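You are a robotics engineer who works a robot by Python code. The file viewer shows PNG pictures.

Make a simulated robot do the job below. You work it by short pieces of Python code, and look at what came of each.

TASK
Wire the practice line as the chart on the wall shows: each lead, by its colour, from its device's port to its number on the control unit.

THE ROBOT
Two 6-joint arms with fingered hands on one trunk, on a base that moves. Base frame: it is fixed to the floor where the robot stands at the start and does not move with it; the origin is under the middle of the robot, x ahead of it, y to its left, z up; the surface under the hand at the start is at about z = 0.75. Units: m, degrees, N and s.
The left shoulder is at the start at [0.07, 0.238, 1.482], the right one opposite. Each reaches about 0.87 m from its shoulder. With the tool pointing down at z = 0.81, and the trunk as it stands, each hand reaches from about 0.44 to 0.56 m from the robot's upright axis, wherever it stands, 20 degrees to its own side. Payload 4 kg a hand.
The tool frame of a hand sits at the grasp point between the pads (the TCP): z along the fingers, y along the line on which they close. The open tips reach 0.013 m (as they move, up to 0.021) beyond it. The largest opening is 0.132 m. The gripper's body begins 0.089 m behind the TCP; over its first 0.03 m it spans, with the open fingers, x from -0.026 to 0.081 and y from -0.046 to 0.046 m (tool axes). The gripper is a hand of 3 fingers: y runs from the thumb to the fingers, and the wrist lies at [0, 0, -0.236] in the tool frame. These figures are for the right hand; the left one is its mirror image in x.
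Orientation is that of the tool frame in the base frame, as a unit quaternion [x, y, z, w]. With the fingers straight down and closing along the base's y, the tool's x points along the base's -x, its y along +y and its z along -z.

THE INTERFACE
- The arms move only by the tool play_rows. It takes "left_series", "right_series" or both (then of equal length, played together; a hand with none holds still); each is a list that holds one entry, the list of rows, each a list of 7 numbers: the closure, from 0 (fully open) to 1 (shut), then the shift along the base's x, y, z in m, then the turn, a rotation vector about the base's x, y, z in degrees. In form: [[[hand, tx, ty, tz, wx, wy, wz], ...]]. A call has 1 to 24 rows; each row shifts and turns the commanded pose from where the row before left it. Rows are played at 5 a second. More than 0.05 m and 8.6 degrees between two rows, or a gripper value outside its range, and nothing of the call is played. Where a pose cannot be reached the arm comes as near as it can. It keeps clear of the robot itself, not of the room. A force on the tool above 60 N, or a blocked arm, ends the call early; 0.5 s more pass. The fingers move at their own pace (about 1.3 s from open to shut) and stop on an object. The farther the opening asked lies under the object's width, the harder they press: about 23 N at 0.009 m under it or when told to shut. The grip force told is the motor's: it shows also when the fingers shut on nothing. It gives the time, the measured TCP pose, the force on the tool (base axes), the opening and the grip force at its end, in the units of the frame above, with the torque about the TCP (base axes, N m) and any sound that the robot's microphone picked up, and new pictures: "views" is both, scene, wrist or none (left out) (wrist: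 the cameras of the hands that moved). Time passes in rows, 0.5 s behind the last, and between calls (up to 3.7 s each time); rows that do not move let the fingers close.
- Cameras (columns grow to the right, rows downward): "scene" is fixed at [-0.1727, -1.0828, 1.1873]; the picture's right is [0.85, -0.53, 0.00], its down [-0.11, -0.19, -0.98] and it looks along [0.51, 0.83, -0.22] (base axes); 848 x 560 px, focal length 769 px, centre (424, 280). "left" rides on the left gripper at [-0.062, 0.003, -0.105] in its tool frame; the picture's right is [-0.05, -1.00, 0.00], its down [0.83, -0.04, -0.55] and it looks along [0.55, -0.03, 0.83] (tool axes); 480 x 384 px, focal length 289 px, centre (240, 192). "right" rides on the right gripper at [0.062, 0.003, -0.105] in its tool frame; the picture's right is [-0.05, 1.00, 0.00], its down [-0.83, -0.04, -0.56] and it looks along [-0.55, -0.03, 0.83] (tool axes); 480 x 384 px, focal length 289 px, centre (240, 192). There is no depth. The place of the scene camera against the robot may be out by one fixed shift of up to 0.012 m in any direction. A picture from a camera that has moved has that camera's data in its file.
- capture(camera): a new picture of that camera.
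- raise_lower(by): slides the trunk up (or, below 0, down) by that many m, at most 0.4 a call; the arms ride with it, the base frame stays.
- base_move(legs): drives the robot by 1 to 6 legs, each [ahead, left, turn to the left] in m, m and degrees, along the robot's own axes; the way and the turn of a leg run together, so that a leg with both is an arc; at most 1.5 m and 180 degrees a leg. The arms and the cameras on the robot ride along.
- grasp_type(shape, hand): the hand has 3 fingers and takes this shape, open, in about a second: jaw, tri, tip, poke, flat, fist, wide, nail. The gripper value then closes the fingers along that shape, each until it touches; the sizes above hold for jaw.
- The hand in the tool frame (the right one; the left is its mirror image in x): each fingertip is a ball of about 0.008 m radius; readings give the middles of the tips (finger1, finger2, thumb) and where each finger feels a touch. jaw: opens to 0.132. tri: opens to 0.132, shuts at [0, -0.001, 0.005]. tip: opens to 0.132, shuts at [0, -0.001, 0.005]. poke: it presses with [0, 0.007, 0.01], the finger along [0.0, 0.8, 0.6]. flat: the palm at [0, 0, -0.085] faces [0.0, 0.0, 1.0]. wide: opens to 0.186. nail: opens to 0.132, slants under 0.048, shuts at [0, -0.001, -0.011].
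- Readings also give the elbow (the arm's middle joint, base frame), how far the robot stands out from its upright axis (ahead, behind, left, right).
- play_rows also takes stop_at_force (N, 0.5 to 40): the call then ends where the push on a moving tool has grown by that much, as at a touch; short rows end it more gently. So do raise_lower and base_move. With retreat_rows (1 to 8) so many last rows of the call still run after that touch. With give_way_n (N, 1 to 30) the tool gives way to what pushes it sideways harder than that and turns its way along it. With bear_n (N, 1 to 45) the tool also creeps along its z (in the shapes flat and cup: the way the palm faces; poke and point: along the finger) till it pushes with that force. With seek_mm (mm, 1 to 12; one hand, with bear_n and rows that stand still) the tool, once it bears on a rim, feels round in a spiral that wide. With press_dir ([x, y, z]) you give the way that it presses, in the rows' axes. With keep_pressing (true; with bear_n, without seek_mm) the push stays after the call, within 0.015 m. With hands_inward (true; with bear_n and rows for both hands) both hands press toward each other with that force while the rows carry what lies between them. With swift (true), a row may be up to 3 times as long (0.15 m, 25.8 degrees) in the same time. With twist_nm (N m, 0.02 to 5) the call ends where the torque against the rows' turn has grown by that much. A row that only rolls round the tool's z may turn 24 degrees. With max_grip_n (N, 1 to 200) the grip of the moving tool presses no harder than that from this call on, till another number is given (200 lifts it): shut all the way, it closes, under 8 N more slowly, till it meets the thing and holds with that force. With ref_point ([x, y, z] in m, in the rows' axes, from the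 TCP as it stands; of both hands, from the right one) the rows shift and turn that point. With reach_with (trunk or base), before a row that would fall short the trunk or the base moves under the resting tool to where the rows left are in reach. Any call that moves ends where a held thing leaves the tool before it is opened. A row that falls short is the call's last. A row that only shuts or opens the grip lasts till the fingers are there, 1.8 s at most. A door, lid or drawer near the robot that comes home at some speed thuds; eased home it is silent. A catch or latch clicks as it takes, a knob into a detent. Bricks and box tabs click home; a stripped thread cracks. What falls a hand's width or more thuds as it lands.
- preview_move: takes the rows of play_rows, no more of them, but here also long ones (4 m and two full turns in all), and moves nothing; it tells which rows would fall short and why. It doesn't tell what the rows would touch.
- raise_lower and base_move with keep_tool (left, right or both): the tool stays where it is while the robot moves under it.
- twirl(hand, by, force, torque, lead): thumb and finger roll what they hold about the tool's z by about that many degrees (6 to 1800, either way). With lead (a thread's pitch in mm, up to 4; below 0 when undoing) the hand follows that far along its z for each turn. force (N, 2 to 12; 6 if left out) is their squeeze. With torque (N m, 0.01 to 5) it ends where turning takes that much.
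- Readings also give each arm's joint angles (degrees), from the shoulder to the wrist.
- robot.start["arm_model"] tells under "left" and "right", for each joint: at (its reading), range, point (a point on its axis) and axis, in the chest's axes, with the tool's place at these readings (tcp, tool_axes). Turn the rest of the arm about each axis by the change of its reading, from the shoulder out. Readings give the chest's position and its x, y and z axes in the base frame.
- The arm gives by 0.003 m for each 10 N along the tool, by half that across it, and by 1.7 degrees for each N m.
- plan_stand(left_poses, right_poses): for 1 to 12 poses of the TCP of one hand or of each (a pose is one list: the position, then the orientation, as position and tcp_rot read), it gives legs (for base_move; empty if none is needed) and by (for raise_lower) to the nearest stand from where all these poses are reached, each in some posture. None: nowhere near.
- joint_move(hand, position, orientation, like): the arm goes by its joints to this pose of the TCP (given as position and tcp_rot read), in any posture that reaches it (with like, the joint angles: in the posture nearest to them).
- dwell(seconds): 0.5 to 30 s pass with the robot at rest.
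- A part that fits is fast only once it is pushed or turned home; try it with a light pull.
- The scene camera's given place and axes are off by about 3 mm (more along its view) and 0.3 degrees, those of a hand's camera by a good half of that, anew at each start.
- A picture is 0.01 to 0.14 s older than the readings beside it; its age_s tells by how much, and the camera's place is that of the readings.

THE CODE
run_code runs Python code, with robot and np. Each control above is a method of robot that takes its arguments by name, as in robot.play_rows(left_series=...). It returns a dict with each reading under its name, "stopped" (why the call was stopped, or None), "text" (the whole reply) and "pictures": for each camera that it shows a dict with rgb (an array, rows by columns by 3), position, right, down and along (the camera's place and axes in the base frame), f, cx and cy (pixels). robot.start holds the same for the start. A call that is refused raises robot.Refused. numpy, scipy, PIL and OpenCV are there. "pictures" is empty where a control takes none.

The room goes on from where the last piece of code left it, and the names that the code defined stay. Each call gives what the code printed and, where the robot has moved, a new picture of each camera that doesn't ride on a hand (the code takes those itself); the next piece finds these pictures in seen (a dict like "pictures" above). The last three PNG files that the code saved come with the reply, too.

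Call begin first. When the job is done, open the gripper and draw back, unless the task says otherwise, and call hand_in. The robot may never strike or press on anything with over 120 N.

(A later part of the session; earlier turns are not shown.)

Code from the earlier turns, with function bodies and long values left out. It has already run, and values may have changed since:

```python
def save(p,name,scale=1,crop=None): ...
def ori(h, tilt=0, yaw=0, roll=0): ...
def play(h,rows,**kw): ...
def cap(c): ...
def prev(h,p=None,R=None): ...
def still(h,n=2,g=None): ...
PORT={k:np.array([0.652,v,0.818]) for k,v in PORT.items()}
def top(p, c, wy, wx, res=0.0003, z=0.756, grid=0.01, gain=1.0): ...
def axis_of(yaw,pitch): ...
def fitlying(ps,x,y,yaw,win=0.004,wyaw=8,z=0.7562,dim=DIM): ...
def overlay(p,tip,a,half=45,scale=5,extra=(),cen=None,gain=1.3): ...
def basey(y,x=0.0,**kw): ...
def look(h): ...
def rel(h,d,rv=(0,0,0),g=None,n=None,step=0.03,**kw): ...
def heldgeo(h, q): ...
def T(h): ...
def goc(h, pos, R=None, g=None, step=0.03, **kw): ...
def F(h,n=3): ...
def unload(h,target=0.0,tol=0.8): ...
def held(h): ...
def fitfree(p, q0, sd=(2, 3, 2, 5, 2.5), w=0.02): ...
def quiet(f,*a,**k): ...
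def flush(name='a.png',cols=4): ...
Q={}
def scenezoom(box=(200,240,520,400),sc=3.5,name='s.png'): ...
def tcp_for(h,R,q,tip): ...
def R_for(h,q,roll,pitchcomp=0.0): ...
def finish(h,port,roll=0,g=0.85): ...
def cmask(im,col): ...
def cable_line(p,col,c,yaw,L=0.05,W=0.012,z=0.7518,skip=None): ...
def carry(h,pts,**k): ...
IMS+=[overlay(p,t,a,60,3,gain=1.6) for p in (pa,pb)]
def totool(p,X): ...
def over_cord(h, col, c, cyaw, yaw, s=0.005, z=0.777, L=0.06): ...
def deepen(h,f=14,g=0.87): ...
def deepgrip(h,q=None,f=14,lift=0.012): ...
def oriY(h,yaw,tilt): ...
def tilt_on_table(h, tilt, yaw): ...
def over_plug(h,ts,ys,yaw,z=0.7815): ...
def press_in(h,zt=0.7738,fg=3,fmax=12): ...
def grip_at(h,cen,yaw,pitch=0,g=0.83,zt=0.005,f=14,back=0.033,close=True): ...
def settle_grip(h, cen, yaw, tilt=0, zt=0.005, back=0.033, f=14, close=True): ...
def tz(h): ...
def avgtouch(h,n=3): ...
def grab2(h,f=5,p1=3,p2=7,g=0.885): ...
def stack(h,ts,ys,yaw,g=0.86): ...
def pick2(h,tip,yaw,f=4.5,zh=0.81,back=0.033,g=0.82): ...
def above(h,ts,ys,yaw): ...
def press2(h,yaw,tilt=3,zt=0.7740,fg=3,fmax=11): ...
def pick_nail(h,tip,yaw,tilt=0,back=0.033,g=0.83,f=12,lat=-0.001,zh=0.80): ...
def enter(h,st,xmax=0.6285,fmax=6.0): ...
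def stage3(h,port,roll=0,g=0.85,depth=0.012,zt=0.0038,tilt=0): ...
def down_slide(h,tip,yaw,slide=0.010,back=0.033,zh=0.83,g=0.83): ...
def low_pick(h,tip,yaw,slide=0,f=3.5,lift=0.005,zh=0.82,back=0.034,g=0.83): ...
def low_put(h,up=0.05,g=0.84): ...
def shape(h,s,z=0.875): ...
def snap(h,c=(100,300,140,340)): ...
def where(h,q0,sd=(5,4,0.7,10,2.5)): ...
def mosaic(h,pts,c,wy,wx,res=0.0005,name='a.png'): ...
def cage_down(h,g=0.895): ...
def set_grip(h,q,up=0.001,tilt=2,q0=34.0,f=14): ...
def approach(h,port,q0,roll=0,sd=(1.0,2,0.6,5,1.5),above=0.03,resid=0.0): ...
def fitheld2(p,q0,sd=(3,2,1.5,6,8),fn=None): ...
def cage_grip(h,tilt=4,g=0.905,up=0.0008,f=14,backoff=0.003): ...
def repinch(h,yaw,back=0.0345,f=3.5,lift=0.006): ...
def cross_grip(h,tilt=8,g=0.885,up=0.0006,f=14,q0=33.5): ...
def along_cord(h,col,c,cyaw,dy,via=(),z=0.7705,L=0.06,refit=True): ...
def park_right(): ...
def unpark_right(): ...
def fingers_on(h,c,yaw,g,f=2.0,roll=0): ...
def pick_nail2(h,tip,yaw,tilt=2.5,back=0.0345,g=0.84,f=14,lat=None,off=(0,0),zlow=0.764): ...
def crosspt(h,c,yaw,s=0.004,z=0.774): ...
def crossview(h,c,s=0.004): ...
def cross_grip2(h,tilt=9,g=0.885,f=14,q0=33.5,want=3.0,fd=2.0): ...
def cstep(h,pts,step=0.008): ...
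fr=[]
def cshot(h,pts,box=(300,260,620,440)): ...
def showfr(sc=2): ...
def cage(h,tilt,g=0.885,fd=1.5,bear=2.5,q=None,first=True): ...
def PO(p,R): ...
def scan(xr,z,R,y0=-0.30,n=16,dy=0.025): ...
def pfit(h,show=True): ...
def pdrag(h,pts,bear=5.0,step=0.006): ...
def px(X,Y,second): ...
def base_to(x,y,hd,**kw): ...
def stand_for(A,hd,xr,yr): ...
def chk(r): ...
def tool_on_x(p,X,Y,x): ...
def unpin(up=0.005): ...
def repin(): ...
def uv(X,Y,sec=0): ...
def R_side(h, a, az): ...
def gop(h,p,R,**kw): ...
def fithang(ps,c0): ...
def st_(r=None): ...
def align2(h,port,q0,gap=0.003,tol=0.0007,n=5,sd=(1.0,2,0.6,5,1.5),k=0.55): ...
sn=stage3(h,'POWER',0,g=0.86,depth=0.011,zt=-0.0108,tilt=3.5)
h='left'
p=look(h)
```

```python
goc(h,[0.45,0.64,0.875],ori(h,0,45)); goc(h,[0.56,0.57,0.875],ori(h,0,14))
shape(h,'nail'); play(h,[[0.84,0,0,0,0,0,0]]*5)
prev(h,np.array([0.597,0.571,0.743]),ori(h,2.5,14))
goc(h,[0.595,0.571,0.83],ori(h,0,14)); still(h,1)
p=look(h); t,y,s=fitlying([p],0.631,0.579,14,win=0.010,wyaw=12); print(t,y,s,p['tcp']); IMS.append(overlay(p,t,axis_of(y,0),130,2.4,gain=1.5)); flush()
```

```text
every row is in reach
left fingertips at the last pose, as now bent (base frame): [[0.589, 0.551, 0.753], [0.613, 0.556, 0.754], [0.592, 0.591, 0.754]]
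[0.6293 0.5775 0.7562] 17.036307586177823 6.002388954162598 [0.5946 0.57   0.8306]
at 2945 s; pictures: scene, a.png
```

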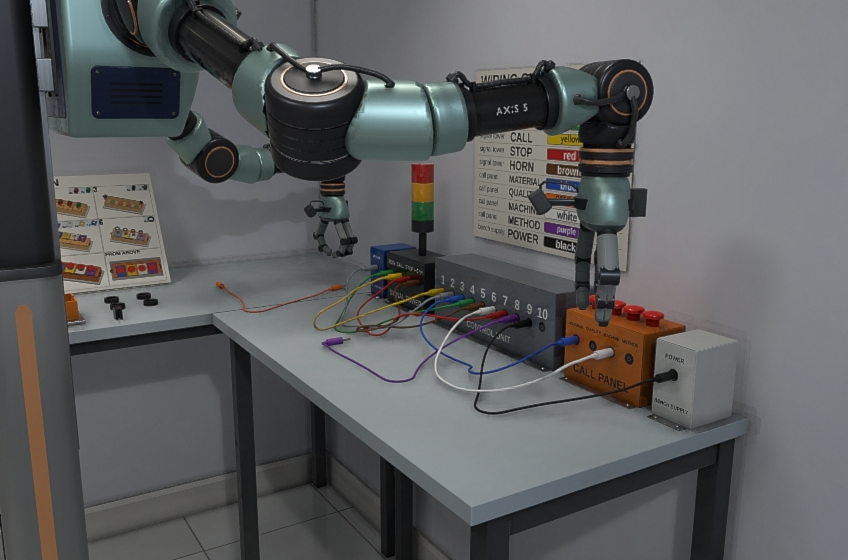

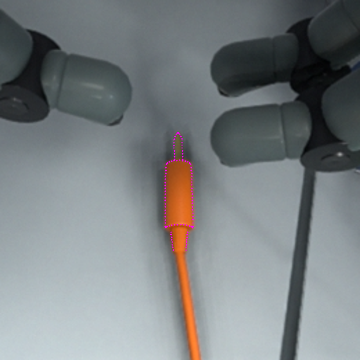

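```python
try:
    q=pick_nail3(h,t,y,zh=0.82,back=0.035)
    cshot(h,[(0.57,0.555,0.80,10),(0.51,0.50,0.85,-10),(0.43,0.44,0.865,-35)],box=(150,220,420,370))
    basey(0.06,keep_tool='left'); print(tz(h))
    cshot(h,[(0.365,0.345,0.845,-65)],box=(150,220,420,370))
finally:
    if fr: showfr(2.2)
    p=look(h); print(np.round(fitheld2(p,Q[h])[0],1)); flush()
```

```text
fit [0.6285 0.5788 0.7562] 16.9 5.72
  down [0.5964 0.5676 0.7466] t=2954.7 p=[0.5946 0.5666 0.7469] F=[1.1, -0.7, 0.8] w=0.0211 gf=0.0 tips=[[19.2, -10.3], [18.3, -10.9], [-20.4, -12.3]] touch=[[-0.0156, 0.0143, -0.0027], None, None]
held True [ 34.9  -2.6 -10.4  -0.9  -1.2] 5.16 (array([-11.1, -10.6, -11.6]), np.float64(6.9))
   [ 0.57   0.555  0.8   10.   ] [-12.2, -11.8, -12.4] 0.0076 [-0.6 -0.8  0.4]
   [  0.51   0.5    0.85 -10.  ] [-11.9, -10.5, -11.9] 0.0076 [ 0.6 -0.1 -0.4]
   [  0.43    0.44    0.865 -35.   ] [-11.6, -10.8, -11.9] 0.0075 [-0.4 -0.4  0.3]
base [0.0027, 0.0593, -0.1] None
[-12.1, -11.8, -11.5]
   [  0.365   0.345   0.845 -65.   ] [-11.8, -11.0, -12.3] 0.0076 [ 0.4 -0.1 -0.3]
[35.4 -2.8 -9.7 -0.3 -1.1]
at 2973 s; pictures: scene, s.png, a.png
```

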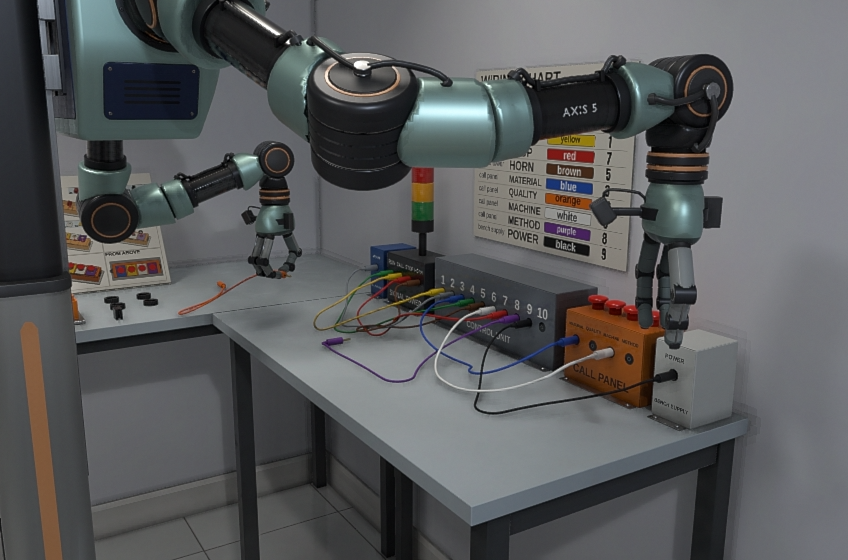

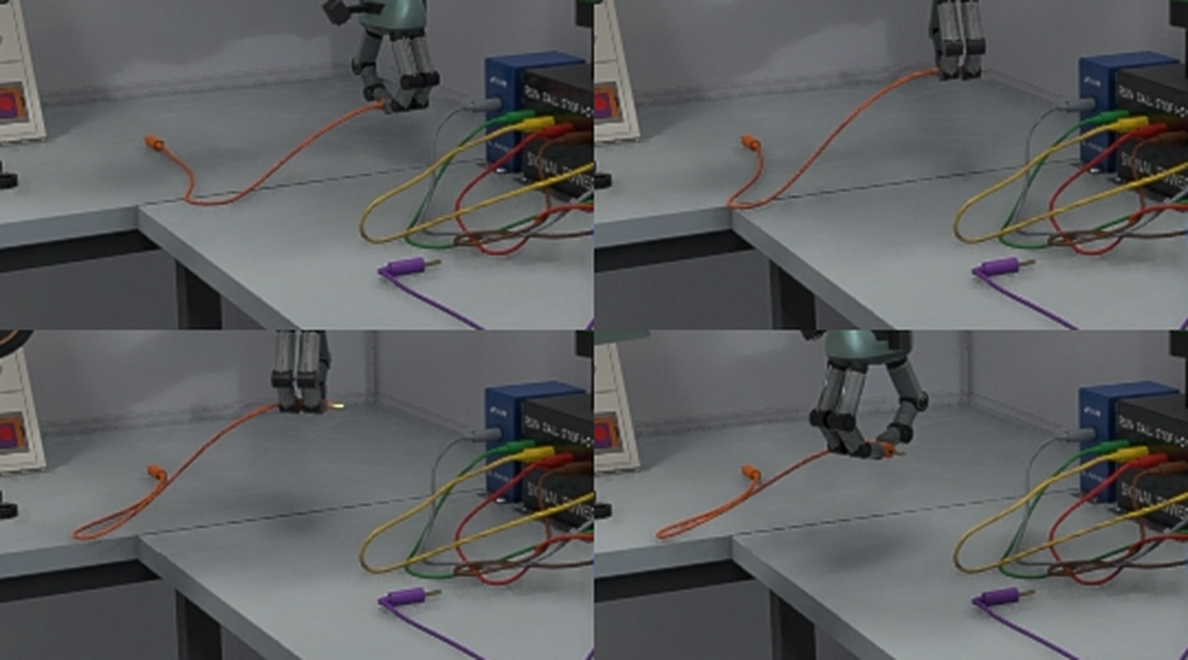

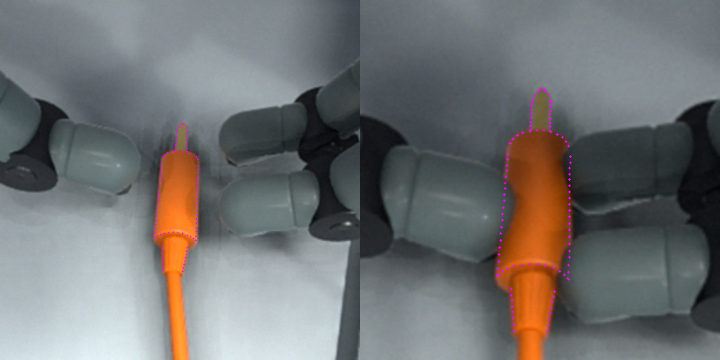

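```python
def ride(y,box=(150,230,470,410)):
    r=basey(y,stop_at_force=12); print('    ',r['left_position'],tz(h)); fr.append(cap('scene')['rgb'][box[1]:box[3],box[0]:box[2]])
    if r['stopped'] or not held(h): raise RuntimeError('stopped')
try:
    ride(-0.04); ride(-0.13); 
    cstep(h,[(0.35,0.13,0.81,-72)]); ride(-0.22); ride(-0.31)
finally:
    if fr: showfr(2)
```

```text
base [0.0032, -0.0351, -0.1] None
     [0.3621, 0.2485, 0.847] [-12.3, -11.4, -12.1]
base [-0.0065, -0.1351, 0.0] None
     [0.3577, 0.1537, 0.8469] [-10.7, -10.8, -11.1]
   [  0.35   0.13   0.81 -72.  ] [-11.0, -11.0, -10.4] 0.007 [-0.2  1.2 -0.1]
base [0.0025, -0.2194, 0.0] None
     [0.3562, 0.0441, 0.8097] [-11.5, -11.2, -10.8]
base [-0.0021, -0.3094, 0.3] None
     [0.3529, -0.0479, 0.8111] [-11.1, -11.6, -10.9]
at 2986 s; pictures: scene, s.png
```

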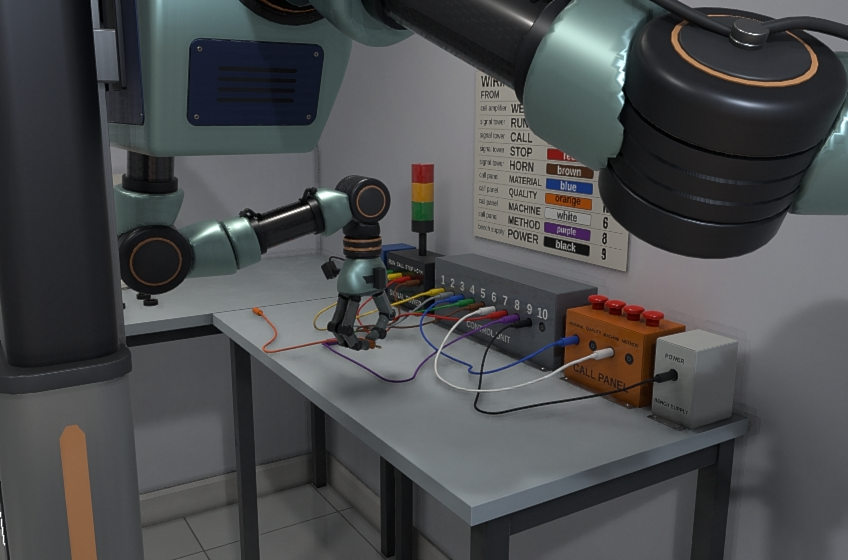

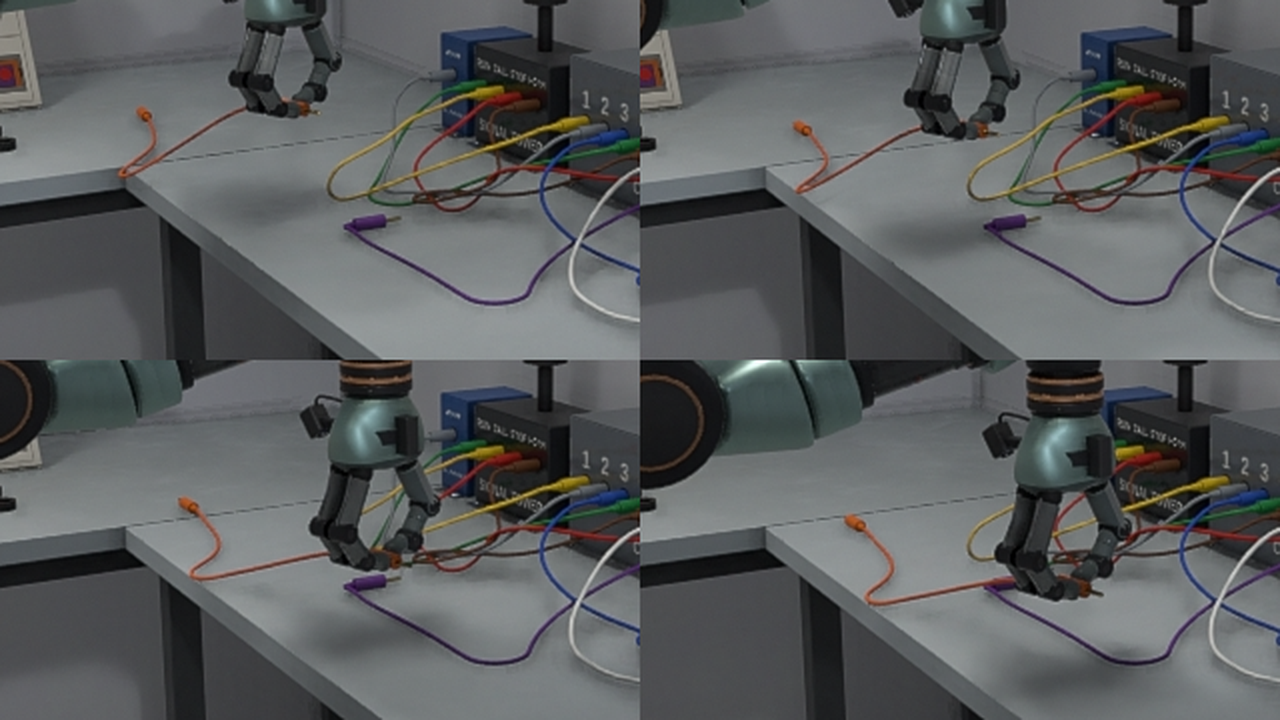

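```python
try:
    cstep(h,[(0.368,-0.05,0.80,-72)]); ride(-0.39,(200,270,520,450)); ride(-0.47,(200,270,520,450)); ride(-0.545,(200,270,520,450))
    cshot(h,[(0.368,-0.335,0.795,-68)],box=(200,270,520,450))
finally:
    if fr: showfr(2)
p=look(h); print(p['tcp'],np.round(fitheld2(p,Q[h])[0],1))
```

```text
[  0.368  -0.05    0.8   -72.   ] [-11.7, -9.9, -10.1] 0.0069 [-0.7 -0.5  0.3]
base [0.0036, -0.3928, -0.3] None
     [0.3697, -0.1354, 0.8015] [-12.1, -9.8, -10.5]
base [-0.0016, -0.4683, 0.1] None
     [0.3652, -0.2092, 0.8021] [-12.1, -10.9, -10.7]
base [0.0, -0.5476, 0.2] None
     [0.3668, -0.286, 0.8005] [-12.6, -11.0, -11.0]
   [  0.368  -0.335   0.795 -68.   ] [-13.1, -10.8, -11.2] 0.0069 [ 0.8  0.1 -0.3]
[ 0.3692 -0.3359  0.7956] [ 35.   -2.8 -10.   -0.2  -2. ]
at 2997 s; pictures: scene, s.png
```

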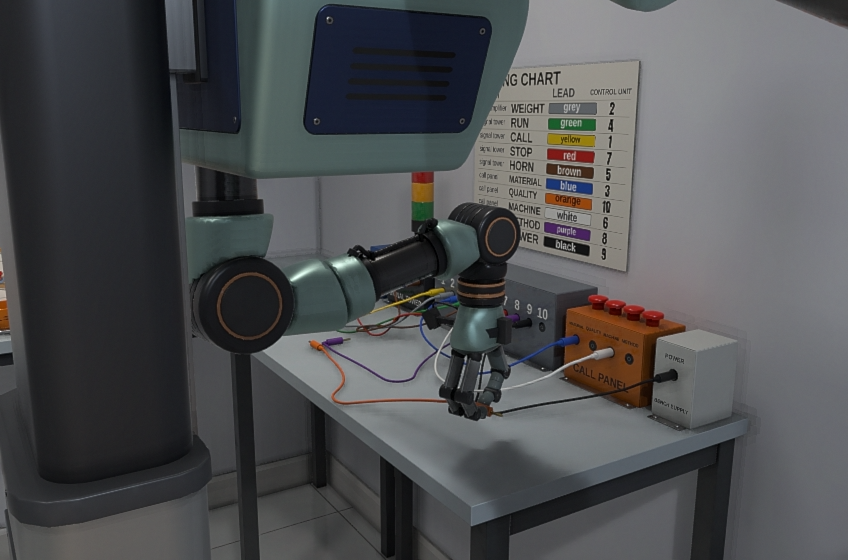

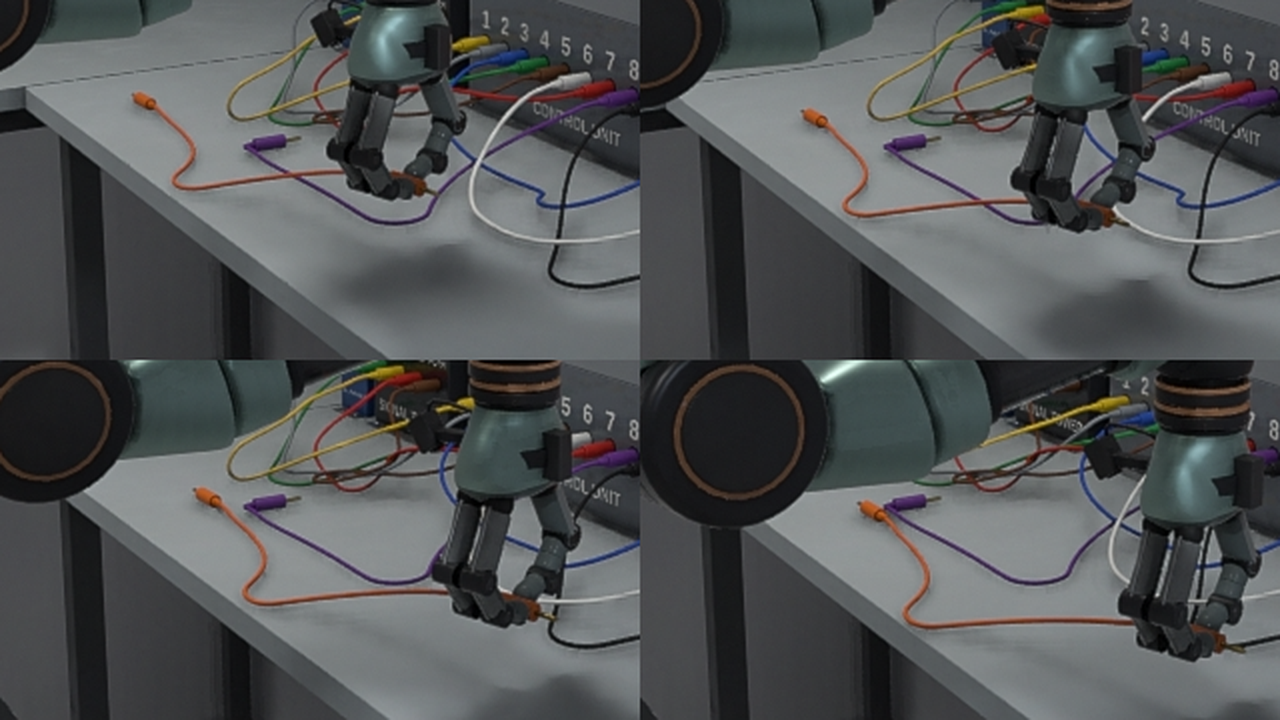

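```python
try:
    cshot(h,[(0.43,-0.335,0.825,-50),(0.50,-0.345,0.84,-42),(0.53,-0.27,0.86,-25)],box=(260,270,580,450))
    basey(-0.45,keep_tool='left'); print(tz(h))
    cshot(h,[(0.56,-0.17,0.865,-5)],box=(260,270,580,450))
finally:
    if fr: showfr(2)
p=look(h); q,t,a,s=fitheld2(p,Q[h]); print(p['tcp'],np.round(q,1),s); snap(h,(0,384,48,432)); flush()
```

```text
[  0.43   -0.335   0.825 -50.   ] [-11.6, -10.6, -11.4] 0.0069 [1.  1.  0.1]
   [  0.5    -0.345   0.84  -42.   ] [-11.2, -11.1, -11.2] 0.0069 [ 0.4 -0.1  0.5]
   [  0.53  -0.27   0.86 -25.  ] [-10.7, -11.5, -10.3] 0.007 [ 0.3  0.1 -0.3]
base [0.0023, -0.4509, 0.2] None
[-11.5, -11.3, -11.3]
   [ 0.56  -0.17   0.865 -5.   ] [-11.7, -11.3, -11.9] 0.007 [ 0.9  0.  -0.7]
[ 0.5609 -0.1707  0.8658] [35.1 -2.8 -9.9 -0.1 -1. ] 5.173754463888113
at 3010 s; pictures: scene, s.png, a.png
```

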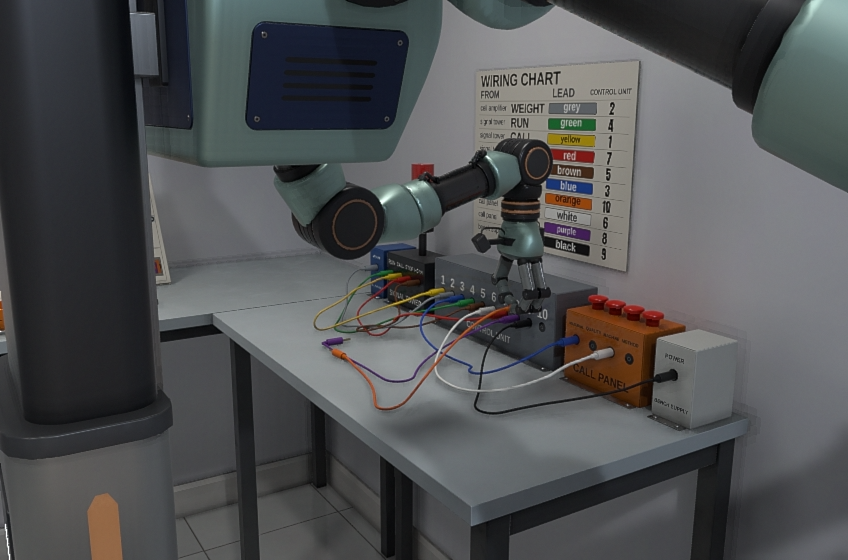

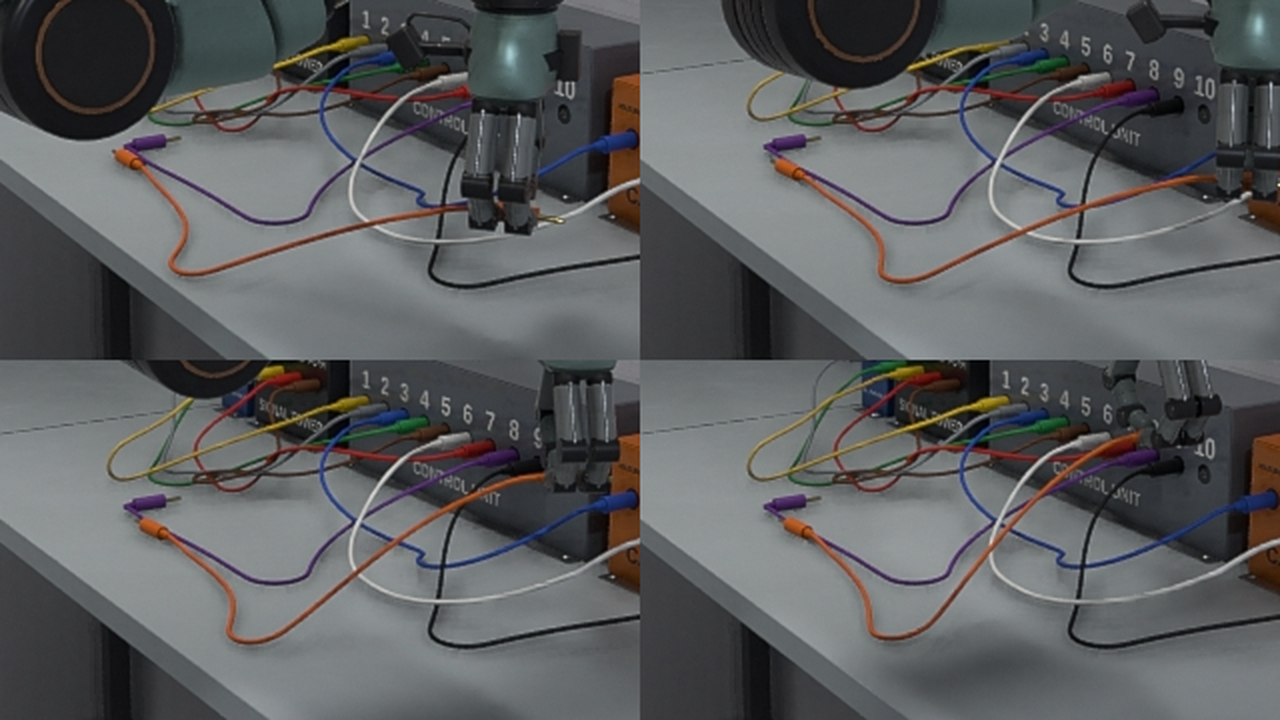

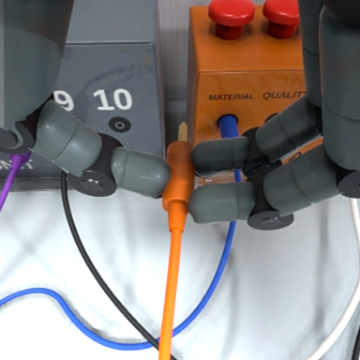

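```python
Rr=R_for(h,q,27,1.0); P=tcp_for(h,Rr,q,PORT['10']+[0.012,0,0]); print(P); prev(h,P+[-0.02,0,0.03],Rr); prev(h,P,Rr)
try:
    st=approach(h,'10',q,27,above=0.035,resid=float(np.clip(q[4],0,1.5))); st=align2(h,'10',Q[h]); print(F(h,3))
finally:
    snap(h,(0,384,48,432)); flush(); scenezoom((440,250,640,390),4.5)
```

```text
[ 0.6271 -0.1223  0.8098]
every row is in reach
left fingertips at the last pose, as now bent (base frame): [[0.595, -0.136, 0.846], [0.619, -0.136, 0.846], [0.607, -0.116, 0.857]]
every row is in reach
left fingertips at the last pose, as now bent (base frame): [[0.615, -0.136, 0.816], [0.639, -0.136, 0.816], [0.627, -0.116, 0.827]]
  align [34.9 -2.9 -9.6 -0.6 -1. ] d [10.4  0.   2.2] ax [-0.1  0.3] 5.45 0.93
  align [34.8 -2.8 -9.6 -0.4 -1. ] d [ 1.6 -1.4  1.3] ax [-0.1  0.3] 5.29 0.87
  align [34.9 -2.8 -9.6 -0.5 -0.9] d [ 4.7  0.6 -0.5] ax [-0.1  0.3] 5.31 0.91
  align [34.9 -2.8 -9.4 -0.4 -0.9] d [ 4.5  0.6 -0.5] X [ 0.65   -0.1244  0.8203] tcp [ 0.6108 -0.1232  0.811 ] 5.36 0.9
  align [35.  -2.8 -9.4 -0.4 -0.9] d [ 3.3  0.3 -0.8] X [ 0.65   -0.1251  0.8201] tcp [ 0.6119 -0.1236  0.811 ] 5.4 0.78
  align [34.9 -2.7 -9.3 -0.1 -1.7] d [ 3.5  0.2 -0.1] X [ 0.65   -0.1251  0.8201] tcp [ 0.6118 -0.1236  0.811 ] 5.38 0.86
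[-0.02  0.02  0.23]
at 3019 s; pictures: scene, a.png, s.png
```

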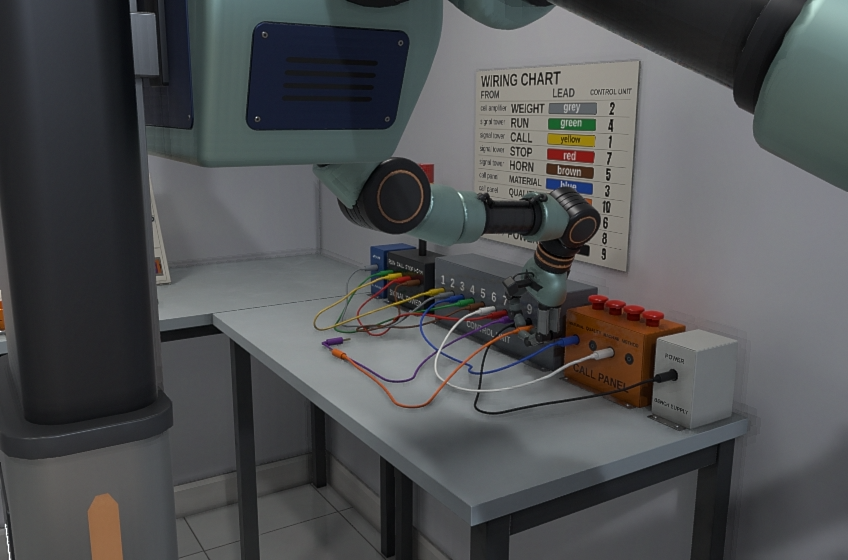

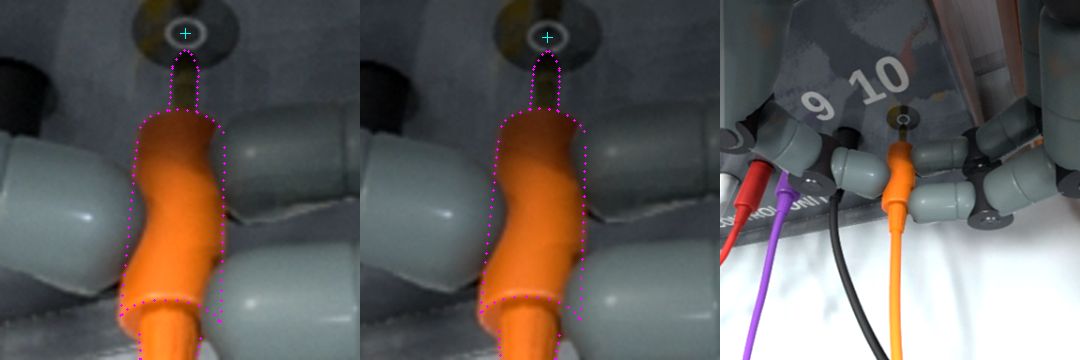

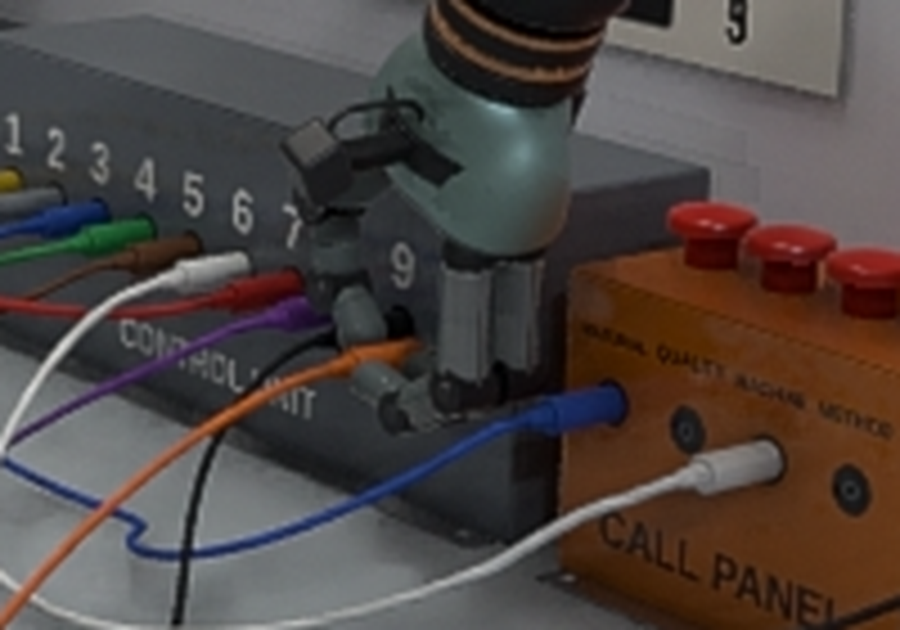

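```python
sn,dep=enter(h,st,xmax=0.626,fmax=5.5); print(sn,dep)
f=unload(h,0,1.0); print(f,T(h)); p,q,t,a=where(h,Q[h]); print(t)
flush(); scenezoom((440,250,640,390),4.5)
```

```text
push [-0.34 -0.09  0.47] 0.619 13.7 
   push [-1.71  0.53  0.59] 0.6197 13.8 
   push [-3.51  0.39  1.05] 0.6209 14.2 
   push [-3.18  0.08  0.37] 0.6235 14.0 
   push [-3.2  -0.17 -0.22] 0.6253 14.1 
   push [-5.04  0.04  0.79] 0.6278 13.9 
  depth 13.1
  in hand [34.2 -2.9 -9.8 -0.7 -0.2]
False 0.012443961092271015
[-1.83 -0.2   0.42] t=3034.2 p=[ 0.6254 -0.1232  0.8142] F=[3.5, -0.1, -1.4] w=0.0054 gf=14.5 tips=[[10.2, -10.6], [9.0, -11.1], [-13.3, -11.6]] touch=[[-10.0, 3.9, -6.6], [11.9, 4.3, -8.7], [0.3, -6.3, -8.5]]
  where [34.1 -2.8 -9.4  0.1 -1.7] 4.92 [ 0.6263 -0.1226  0.8142]
[ 0.6601 -0.1246  0.8235]
at 3034 s; pictures: scene, a.png, s.png
```

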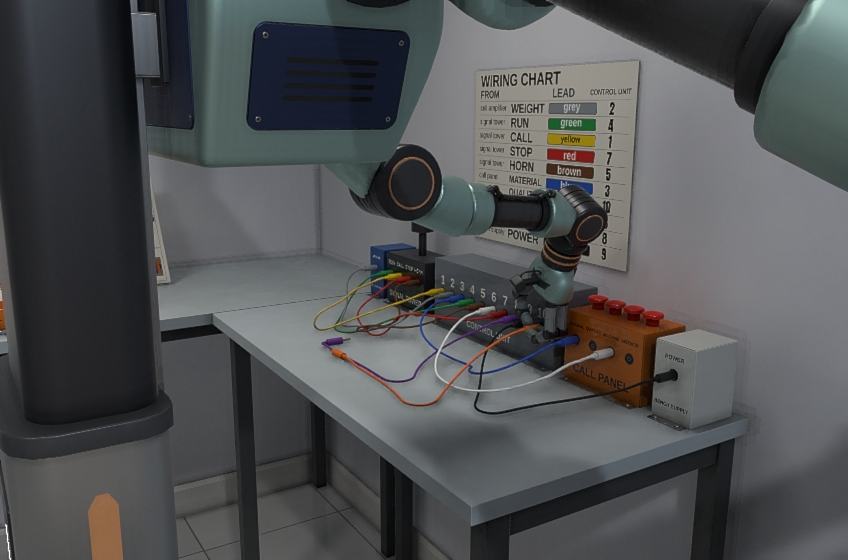

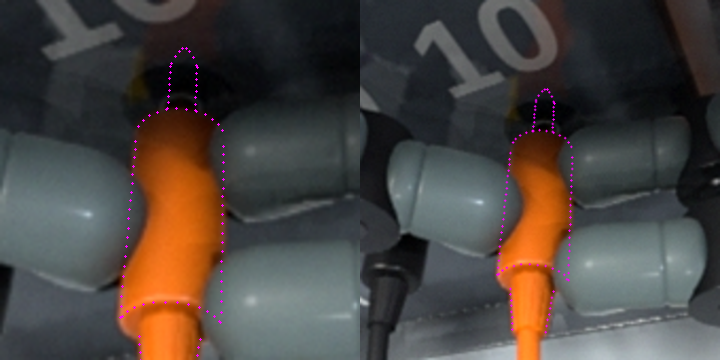

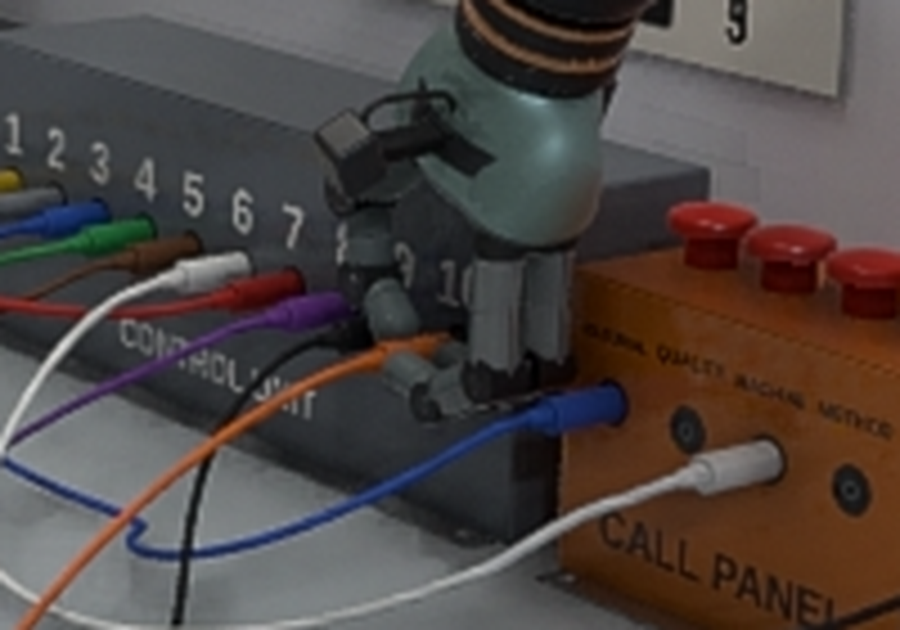

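```python
rel(h,[0.0015,0,-0.0005],n=1); print(F(h,2))
sn=stage3(h,'10',27,g=0.865,depth=0.0112,zt=-0.0108,tilt=3.5); print(sn)
if sn: finish(h,'10',27,g=0.865)
flush(); scenezoom((440,250,640,390),4.5)
```

```text
[-0.9   0.55  0.77]
  regrip [ 40.6  -2.9 -13.    1.4  -1.5] 6.05 tcp [ 0.6215 -0.1232  0.8089] e [ 0.1 -0.9  1.1]
  regrip [ 40.3  -2.1 -13.3   1.5  -1.2] 5.95 tcp [ 0.6208 -0.1204  0.8078] e [-0.1 -0.1 -1. ]
   t=3040.6 p=[ 0.6212 -0.1213  0.8068] F=[-0.18, -0.19, 0.13] w=0.0075 gf=17.9 tips=[[8.8, -12.1], [11.7, -10.3], [-13.3, -13.2]] touch=[[-8.7, 4.8, -13.2], [12.2, 6.3, -10.5], [-0.3, -6.7, -14.3]]
   push [-3.94 -0.29  0.2 ] 0.6205 19.8 
   push [-8.6   0.    1.25] 0.6215 20.0 
   push [-11.44  -0.26   0.57] 0.622 20.1 
   push [-13.83   0.19   0.82] 0.6235 20.2 
   push [-14.85  -0.01   0.81] 0.6239 19.6 
   push [-13.03   0.11   0.96] 0.628 20.4 ['heard: snap']
  SNAP, seated [-18.72  -0.11   1.7 ] [ 0.6288 -0.1207  0.8066]
True
  final depth/yaw/pitch [22.8 -3.7  3.1] 4.9
at 3054 s; pictures: scene, a.png, s.png
```

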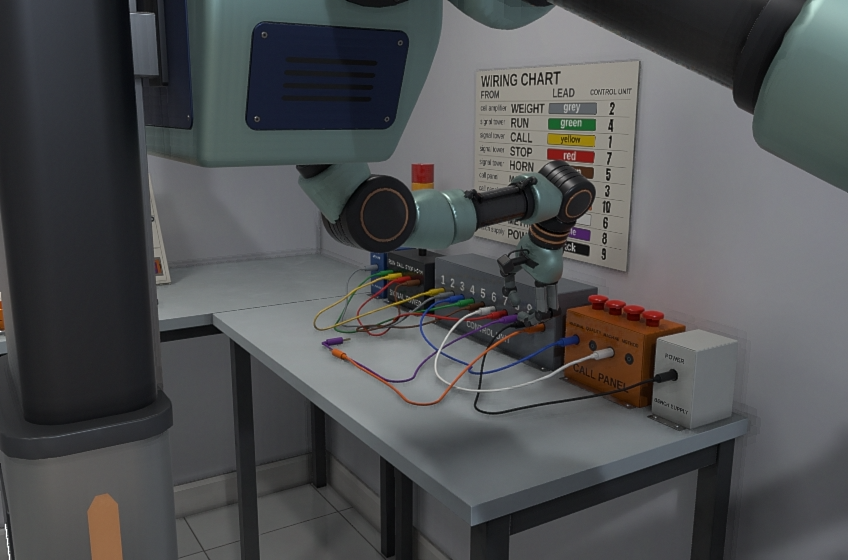

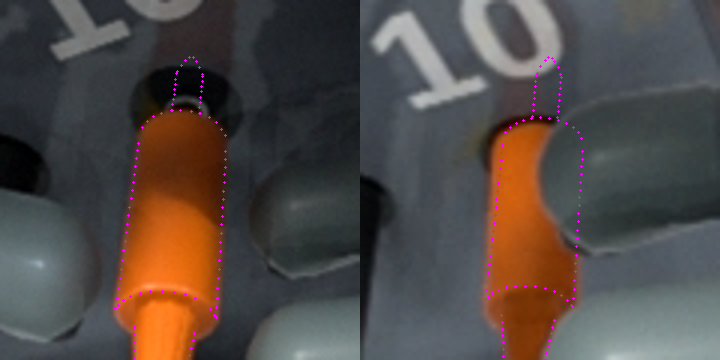

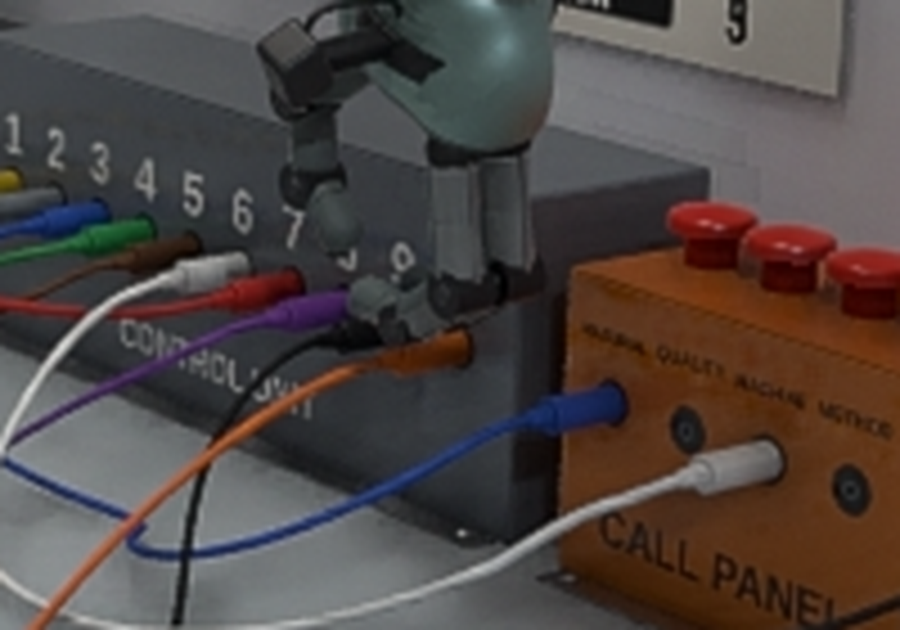

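```python
goc(h,[0.54,-0.11,0.885],ori(h,0,0),step=0.02); goc(h,[0.45,-0.05,0.88],ori(h,0,0)); shape(h,'jaw')
goc(h,[0.365,0.03,0.84],ori(h,0,80),g=0.3); still(h,2)
p=look(h); save(top(p,(0.38,0.06),0.30,0.18,0.0003,z=0.754,grid=0.02,gain=1.5),'a.png'); print(p['tcp'])
```

```text
[0.3633 0.0316 0.8402]
at 3061 s; pictures: scene, a.png
```

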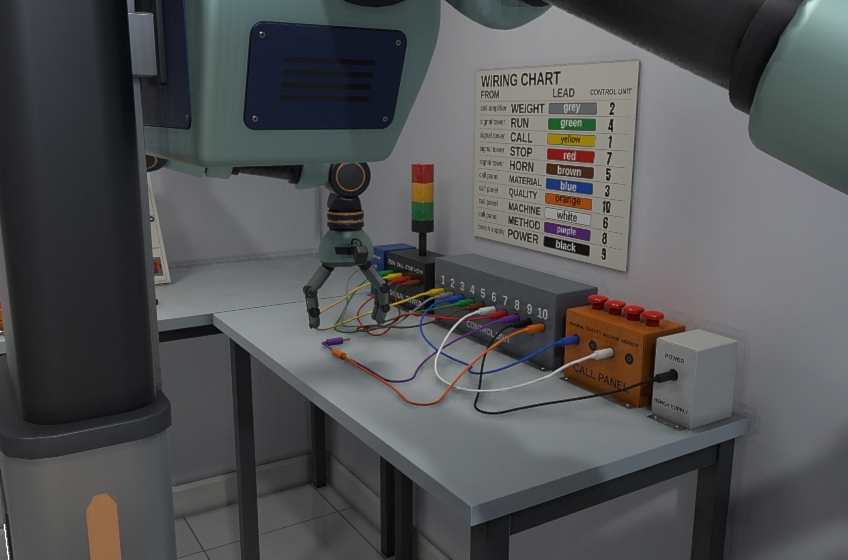

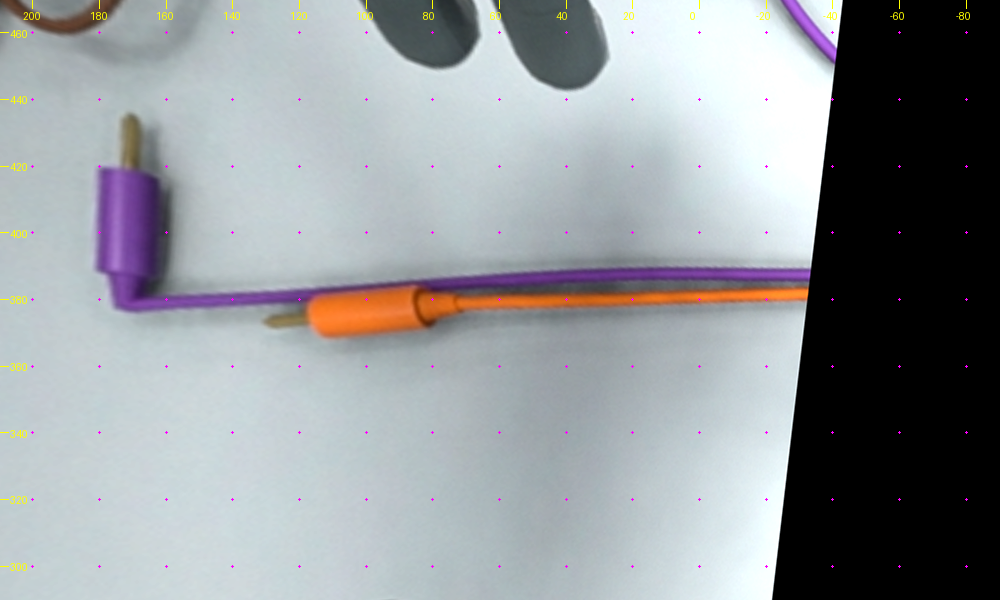

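```python
try:
    tip,yaw=low_pick(h,np.array([0.3742,0.1295,0.7562]),94,lift=0.006,g=0.84,zh=0.82,back=0.0335)
    p=look(h); cl=cable_line(p,'purple',(0.385,0.06),93,L=0.07); print(cl)
    p=crossview(h,(0.38,0.08),s=0)
finally: flush()
```

```text
hover fit [0.3731 0.1273 0.7562] 95.5 6.12
fit [0.374  0.1286 0.7562] 95.7 5.65 corr [2.  0.5]
held True [32.5 -1.8  8.1 -1.8  1.3] 5.21 [7.2, 6.9, 7.0] 0.0117 [0.3785 0.0958 0.7694]
(array([0.3878, 0.0601, 0.7518]), np.float64(94.08131692568534), 103, (np.float64(-0.025500000000000002), np.float64(0.0699)))
X [0.3769 0.0955 0.7695] [7.4, 6.9, 7.1] [0.3779, 0.0958, 0.7691]
at 3074 s; pictures: scene, b.png, a.png
```

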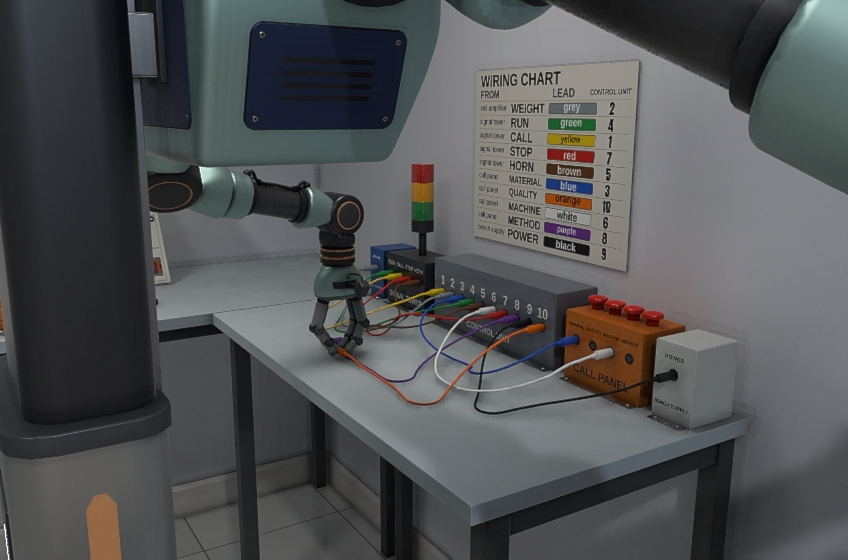

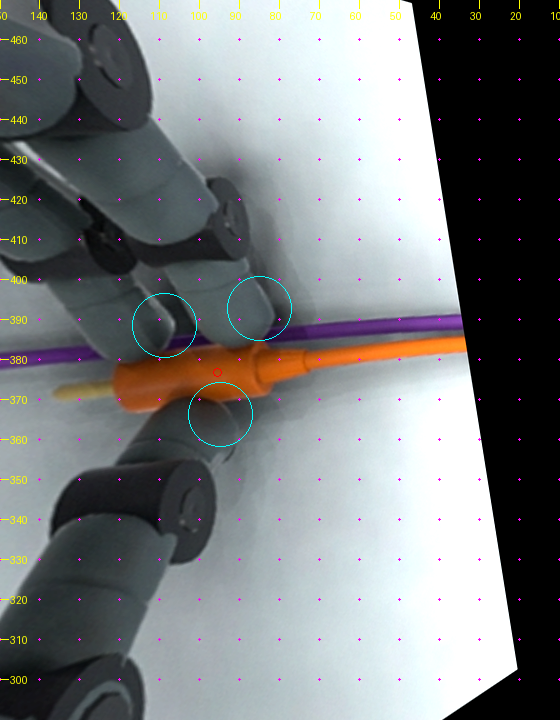

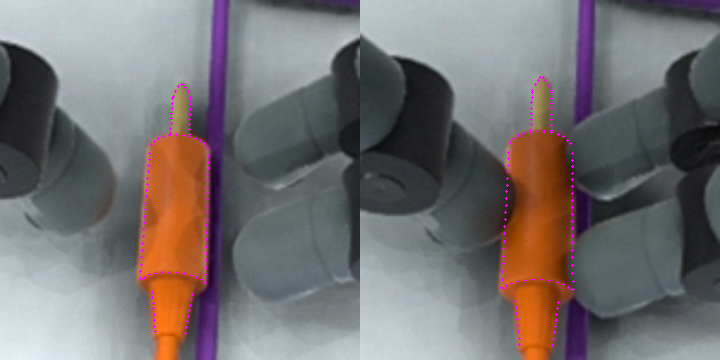

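```python
try:
    along_cord(h,'purple',(0.3853,0.095),94,-17,via=[(0.380,0.096,0.7725,85)],z=0.7712)
    p=crossview(h,(0.38,0.08),s=0)
    q=cage_grip(h,tilt=3,g=0.895,backoff=0,up=0.0003,f=12)
finally: flush()
```

```text
cord [0.3858 0.095  0.7518] 95.0 (107, (np.float64(-0.0599), np.float64(0.059500000000000004))) err -0.0 [6.8, 7.1, 6.6]
X [0.3861 0.0941 0.772 ] [7.0, 6.8, 6.7] [0.3871, 0.0949, 0.7713]
  caged 0.7683 [0.3854 0.0949 0.7644] [31.9 -1.9  5.  -2.9  0.7] 5.44 0.0136
   [6.5, 6.6, 4.9] 0.0104 11.7
  deep True [31.8 -3.7  5.2 -2.9  0.2] 5.39 (array([6.4, 5.8, 4.4]), np.float64(10.4))
at 3085 s; pictures: scene, b.png, a.png
```

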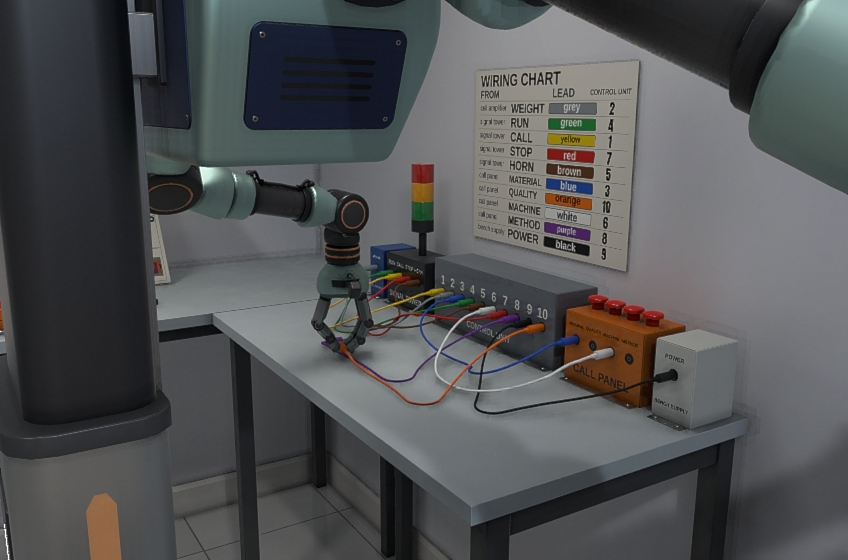

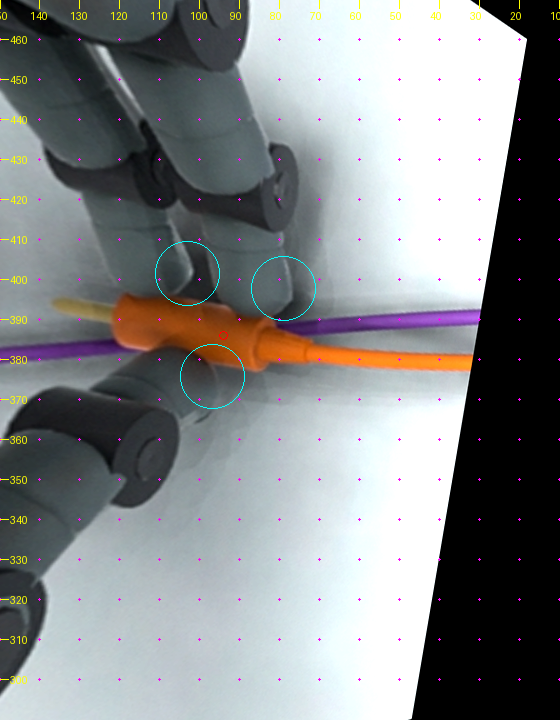

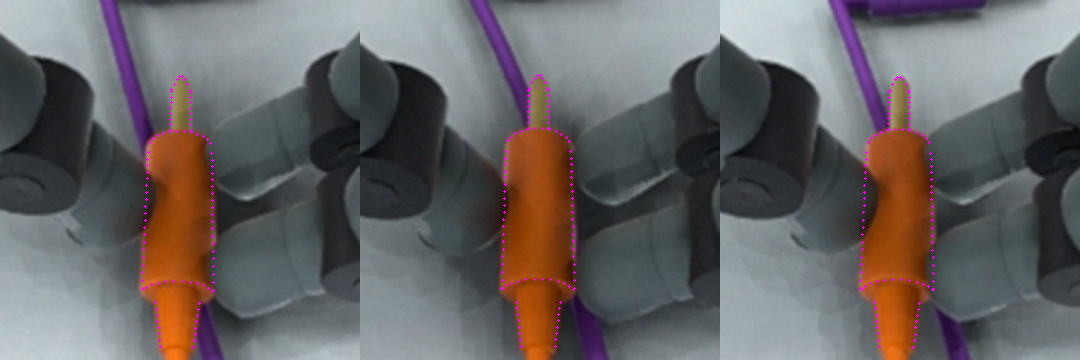

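```python
print(T(h))
try:
    p=look(h); cl=cable_line(p,'purple',(0.3858,0.095),95,L=0.06,skip=(-0.03,0.025)); print(cl)
    c=cl[0]; R=ori(h,2,cl[1]-17); t0,a0=heldgeo(h,Q[h]); P=c-R.apply(t0-a0*0.033); P[2]=0.768
    goc(h,P,R,step=0.004); still(h,2); p=look(h); X=p['tcp']+p['R'].apply(t0-a0*0.033); print('err',(c-X)@axis_of(cl[1]+90,0))
    quiet(rel,h,[0,0,-0.005],n=5,stop_at_force=0.9); print(look(h)['tcp'])
    play(h,[[0.892,0,0,0,0,0,0]]*2); fw=axis_of(cl[1]-17,0); lf=axis_of(cl[1]+73,0); rel(h,-fw*0.0022+lf*0.001,n=2)
    quiet(rel,h,[0,0,-0.006],n=6,stop_at_force=1.8); p=look(h)
    q,t,a,s=fitheld2(p,[33.5,-2,4.5,-2,0],fn=fitfree); print('caged',np.round(p['tcp'],4),np.round(q,1),round(s,2),T(h)); IMS.append(overlay(p,t,a,75,2.4,gain=1.6))
finally: flush()
```

```text
t=3084.5 p=[0.3861 0.0956 0.7744] F=[0.0, -0.28, -0.29] w=0.0104 gf=12.1 tips=[[11.1, 5.6], [10.5, 3.4], [-13.8, 2.1]] touch=[[-12.4, 5.7, 6.1], [12.1, 3.4, 5.8], [-0.1, -8.0, 4.9]]
(array([0.3874, 0.0951, 0.7518]), np.float64(95.14633930015569), 93, (np.float64(-0.0599), np.float64(0.059500000000000004)))
err 6.029707875712148e-05
[0.3906 0.0948 0.7657]
caged [0.3909 0.0921 0.7635] [31.7 -3.3  4.4 -3.   1.5] 5.56 t=3090.8 p=[0.3909 0.0925 0.7645] F=[0.2, 0.1, 0.9] w=0.015 gf=0.0 tips=[[13.1, 4.7], [12.1, 5.5], [-15.9, 3.9]] touch=[None, None, [-0.0002, -0.0078, 0.005]]
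at 3091 s; pictures: scene, a.png
```

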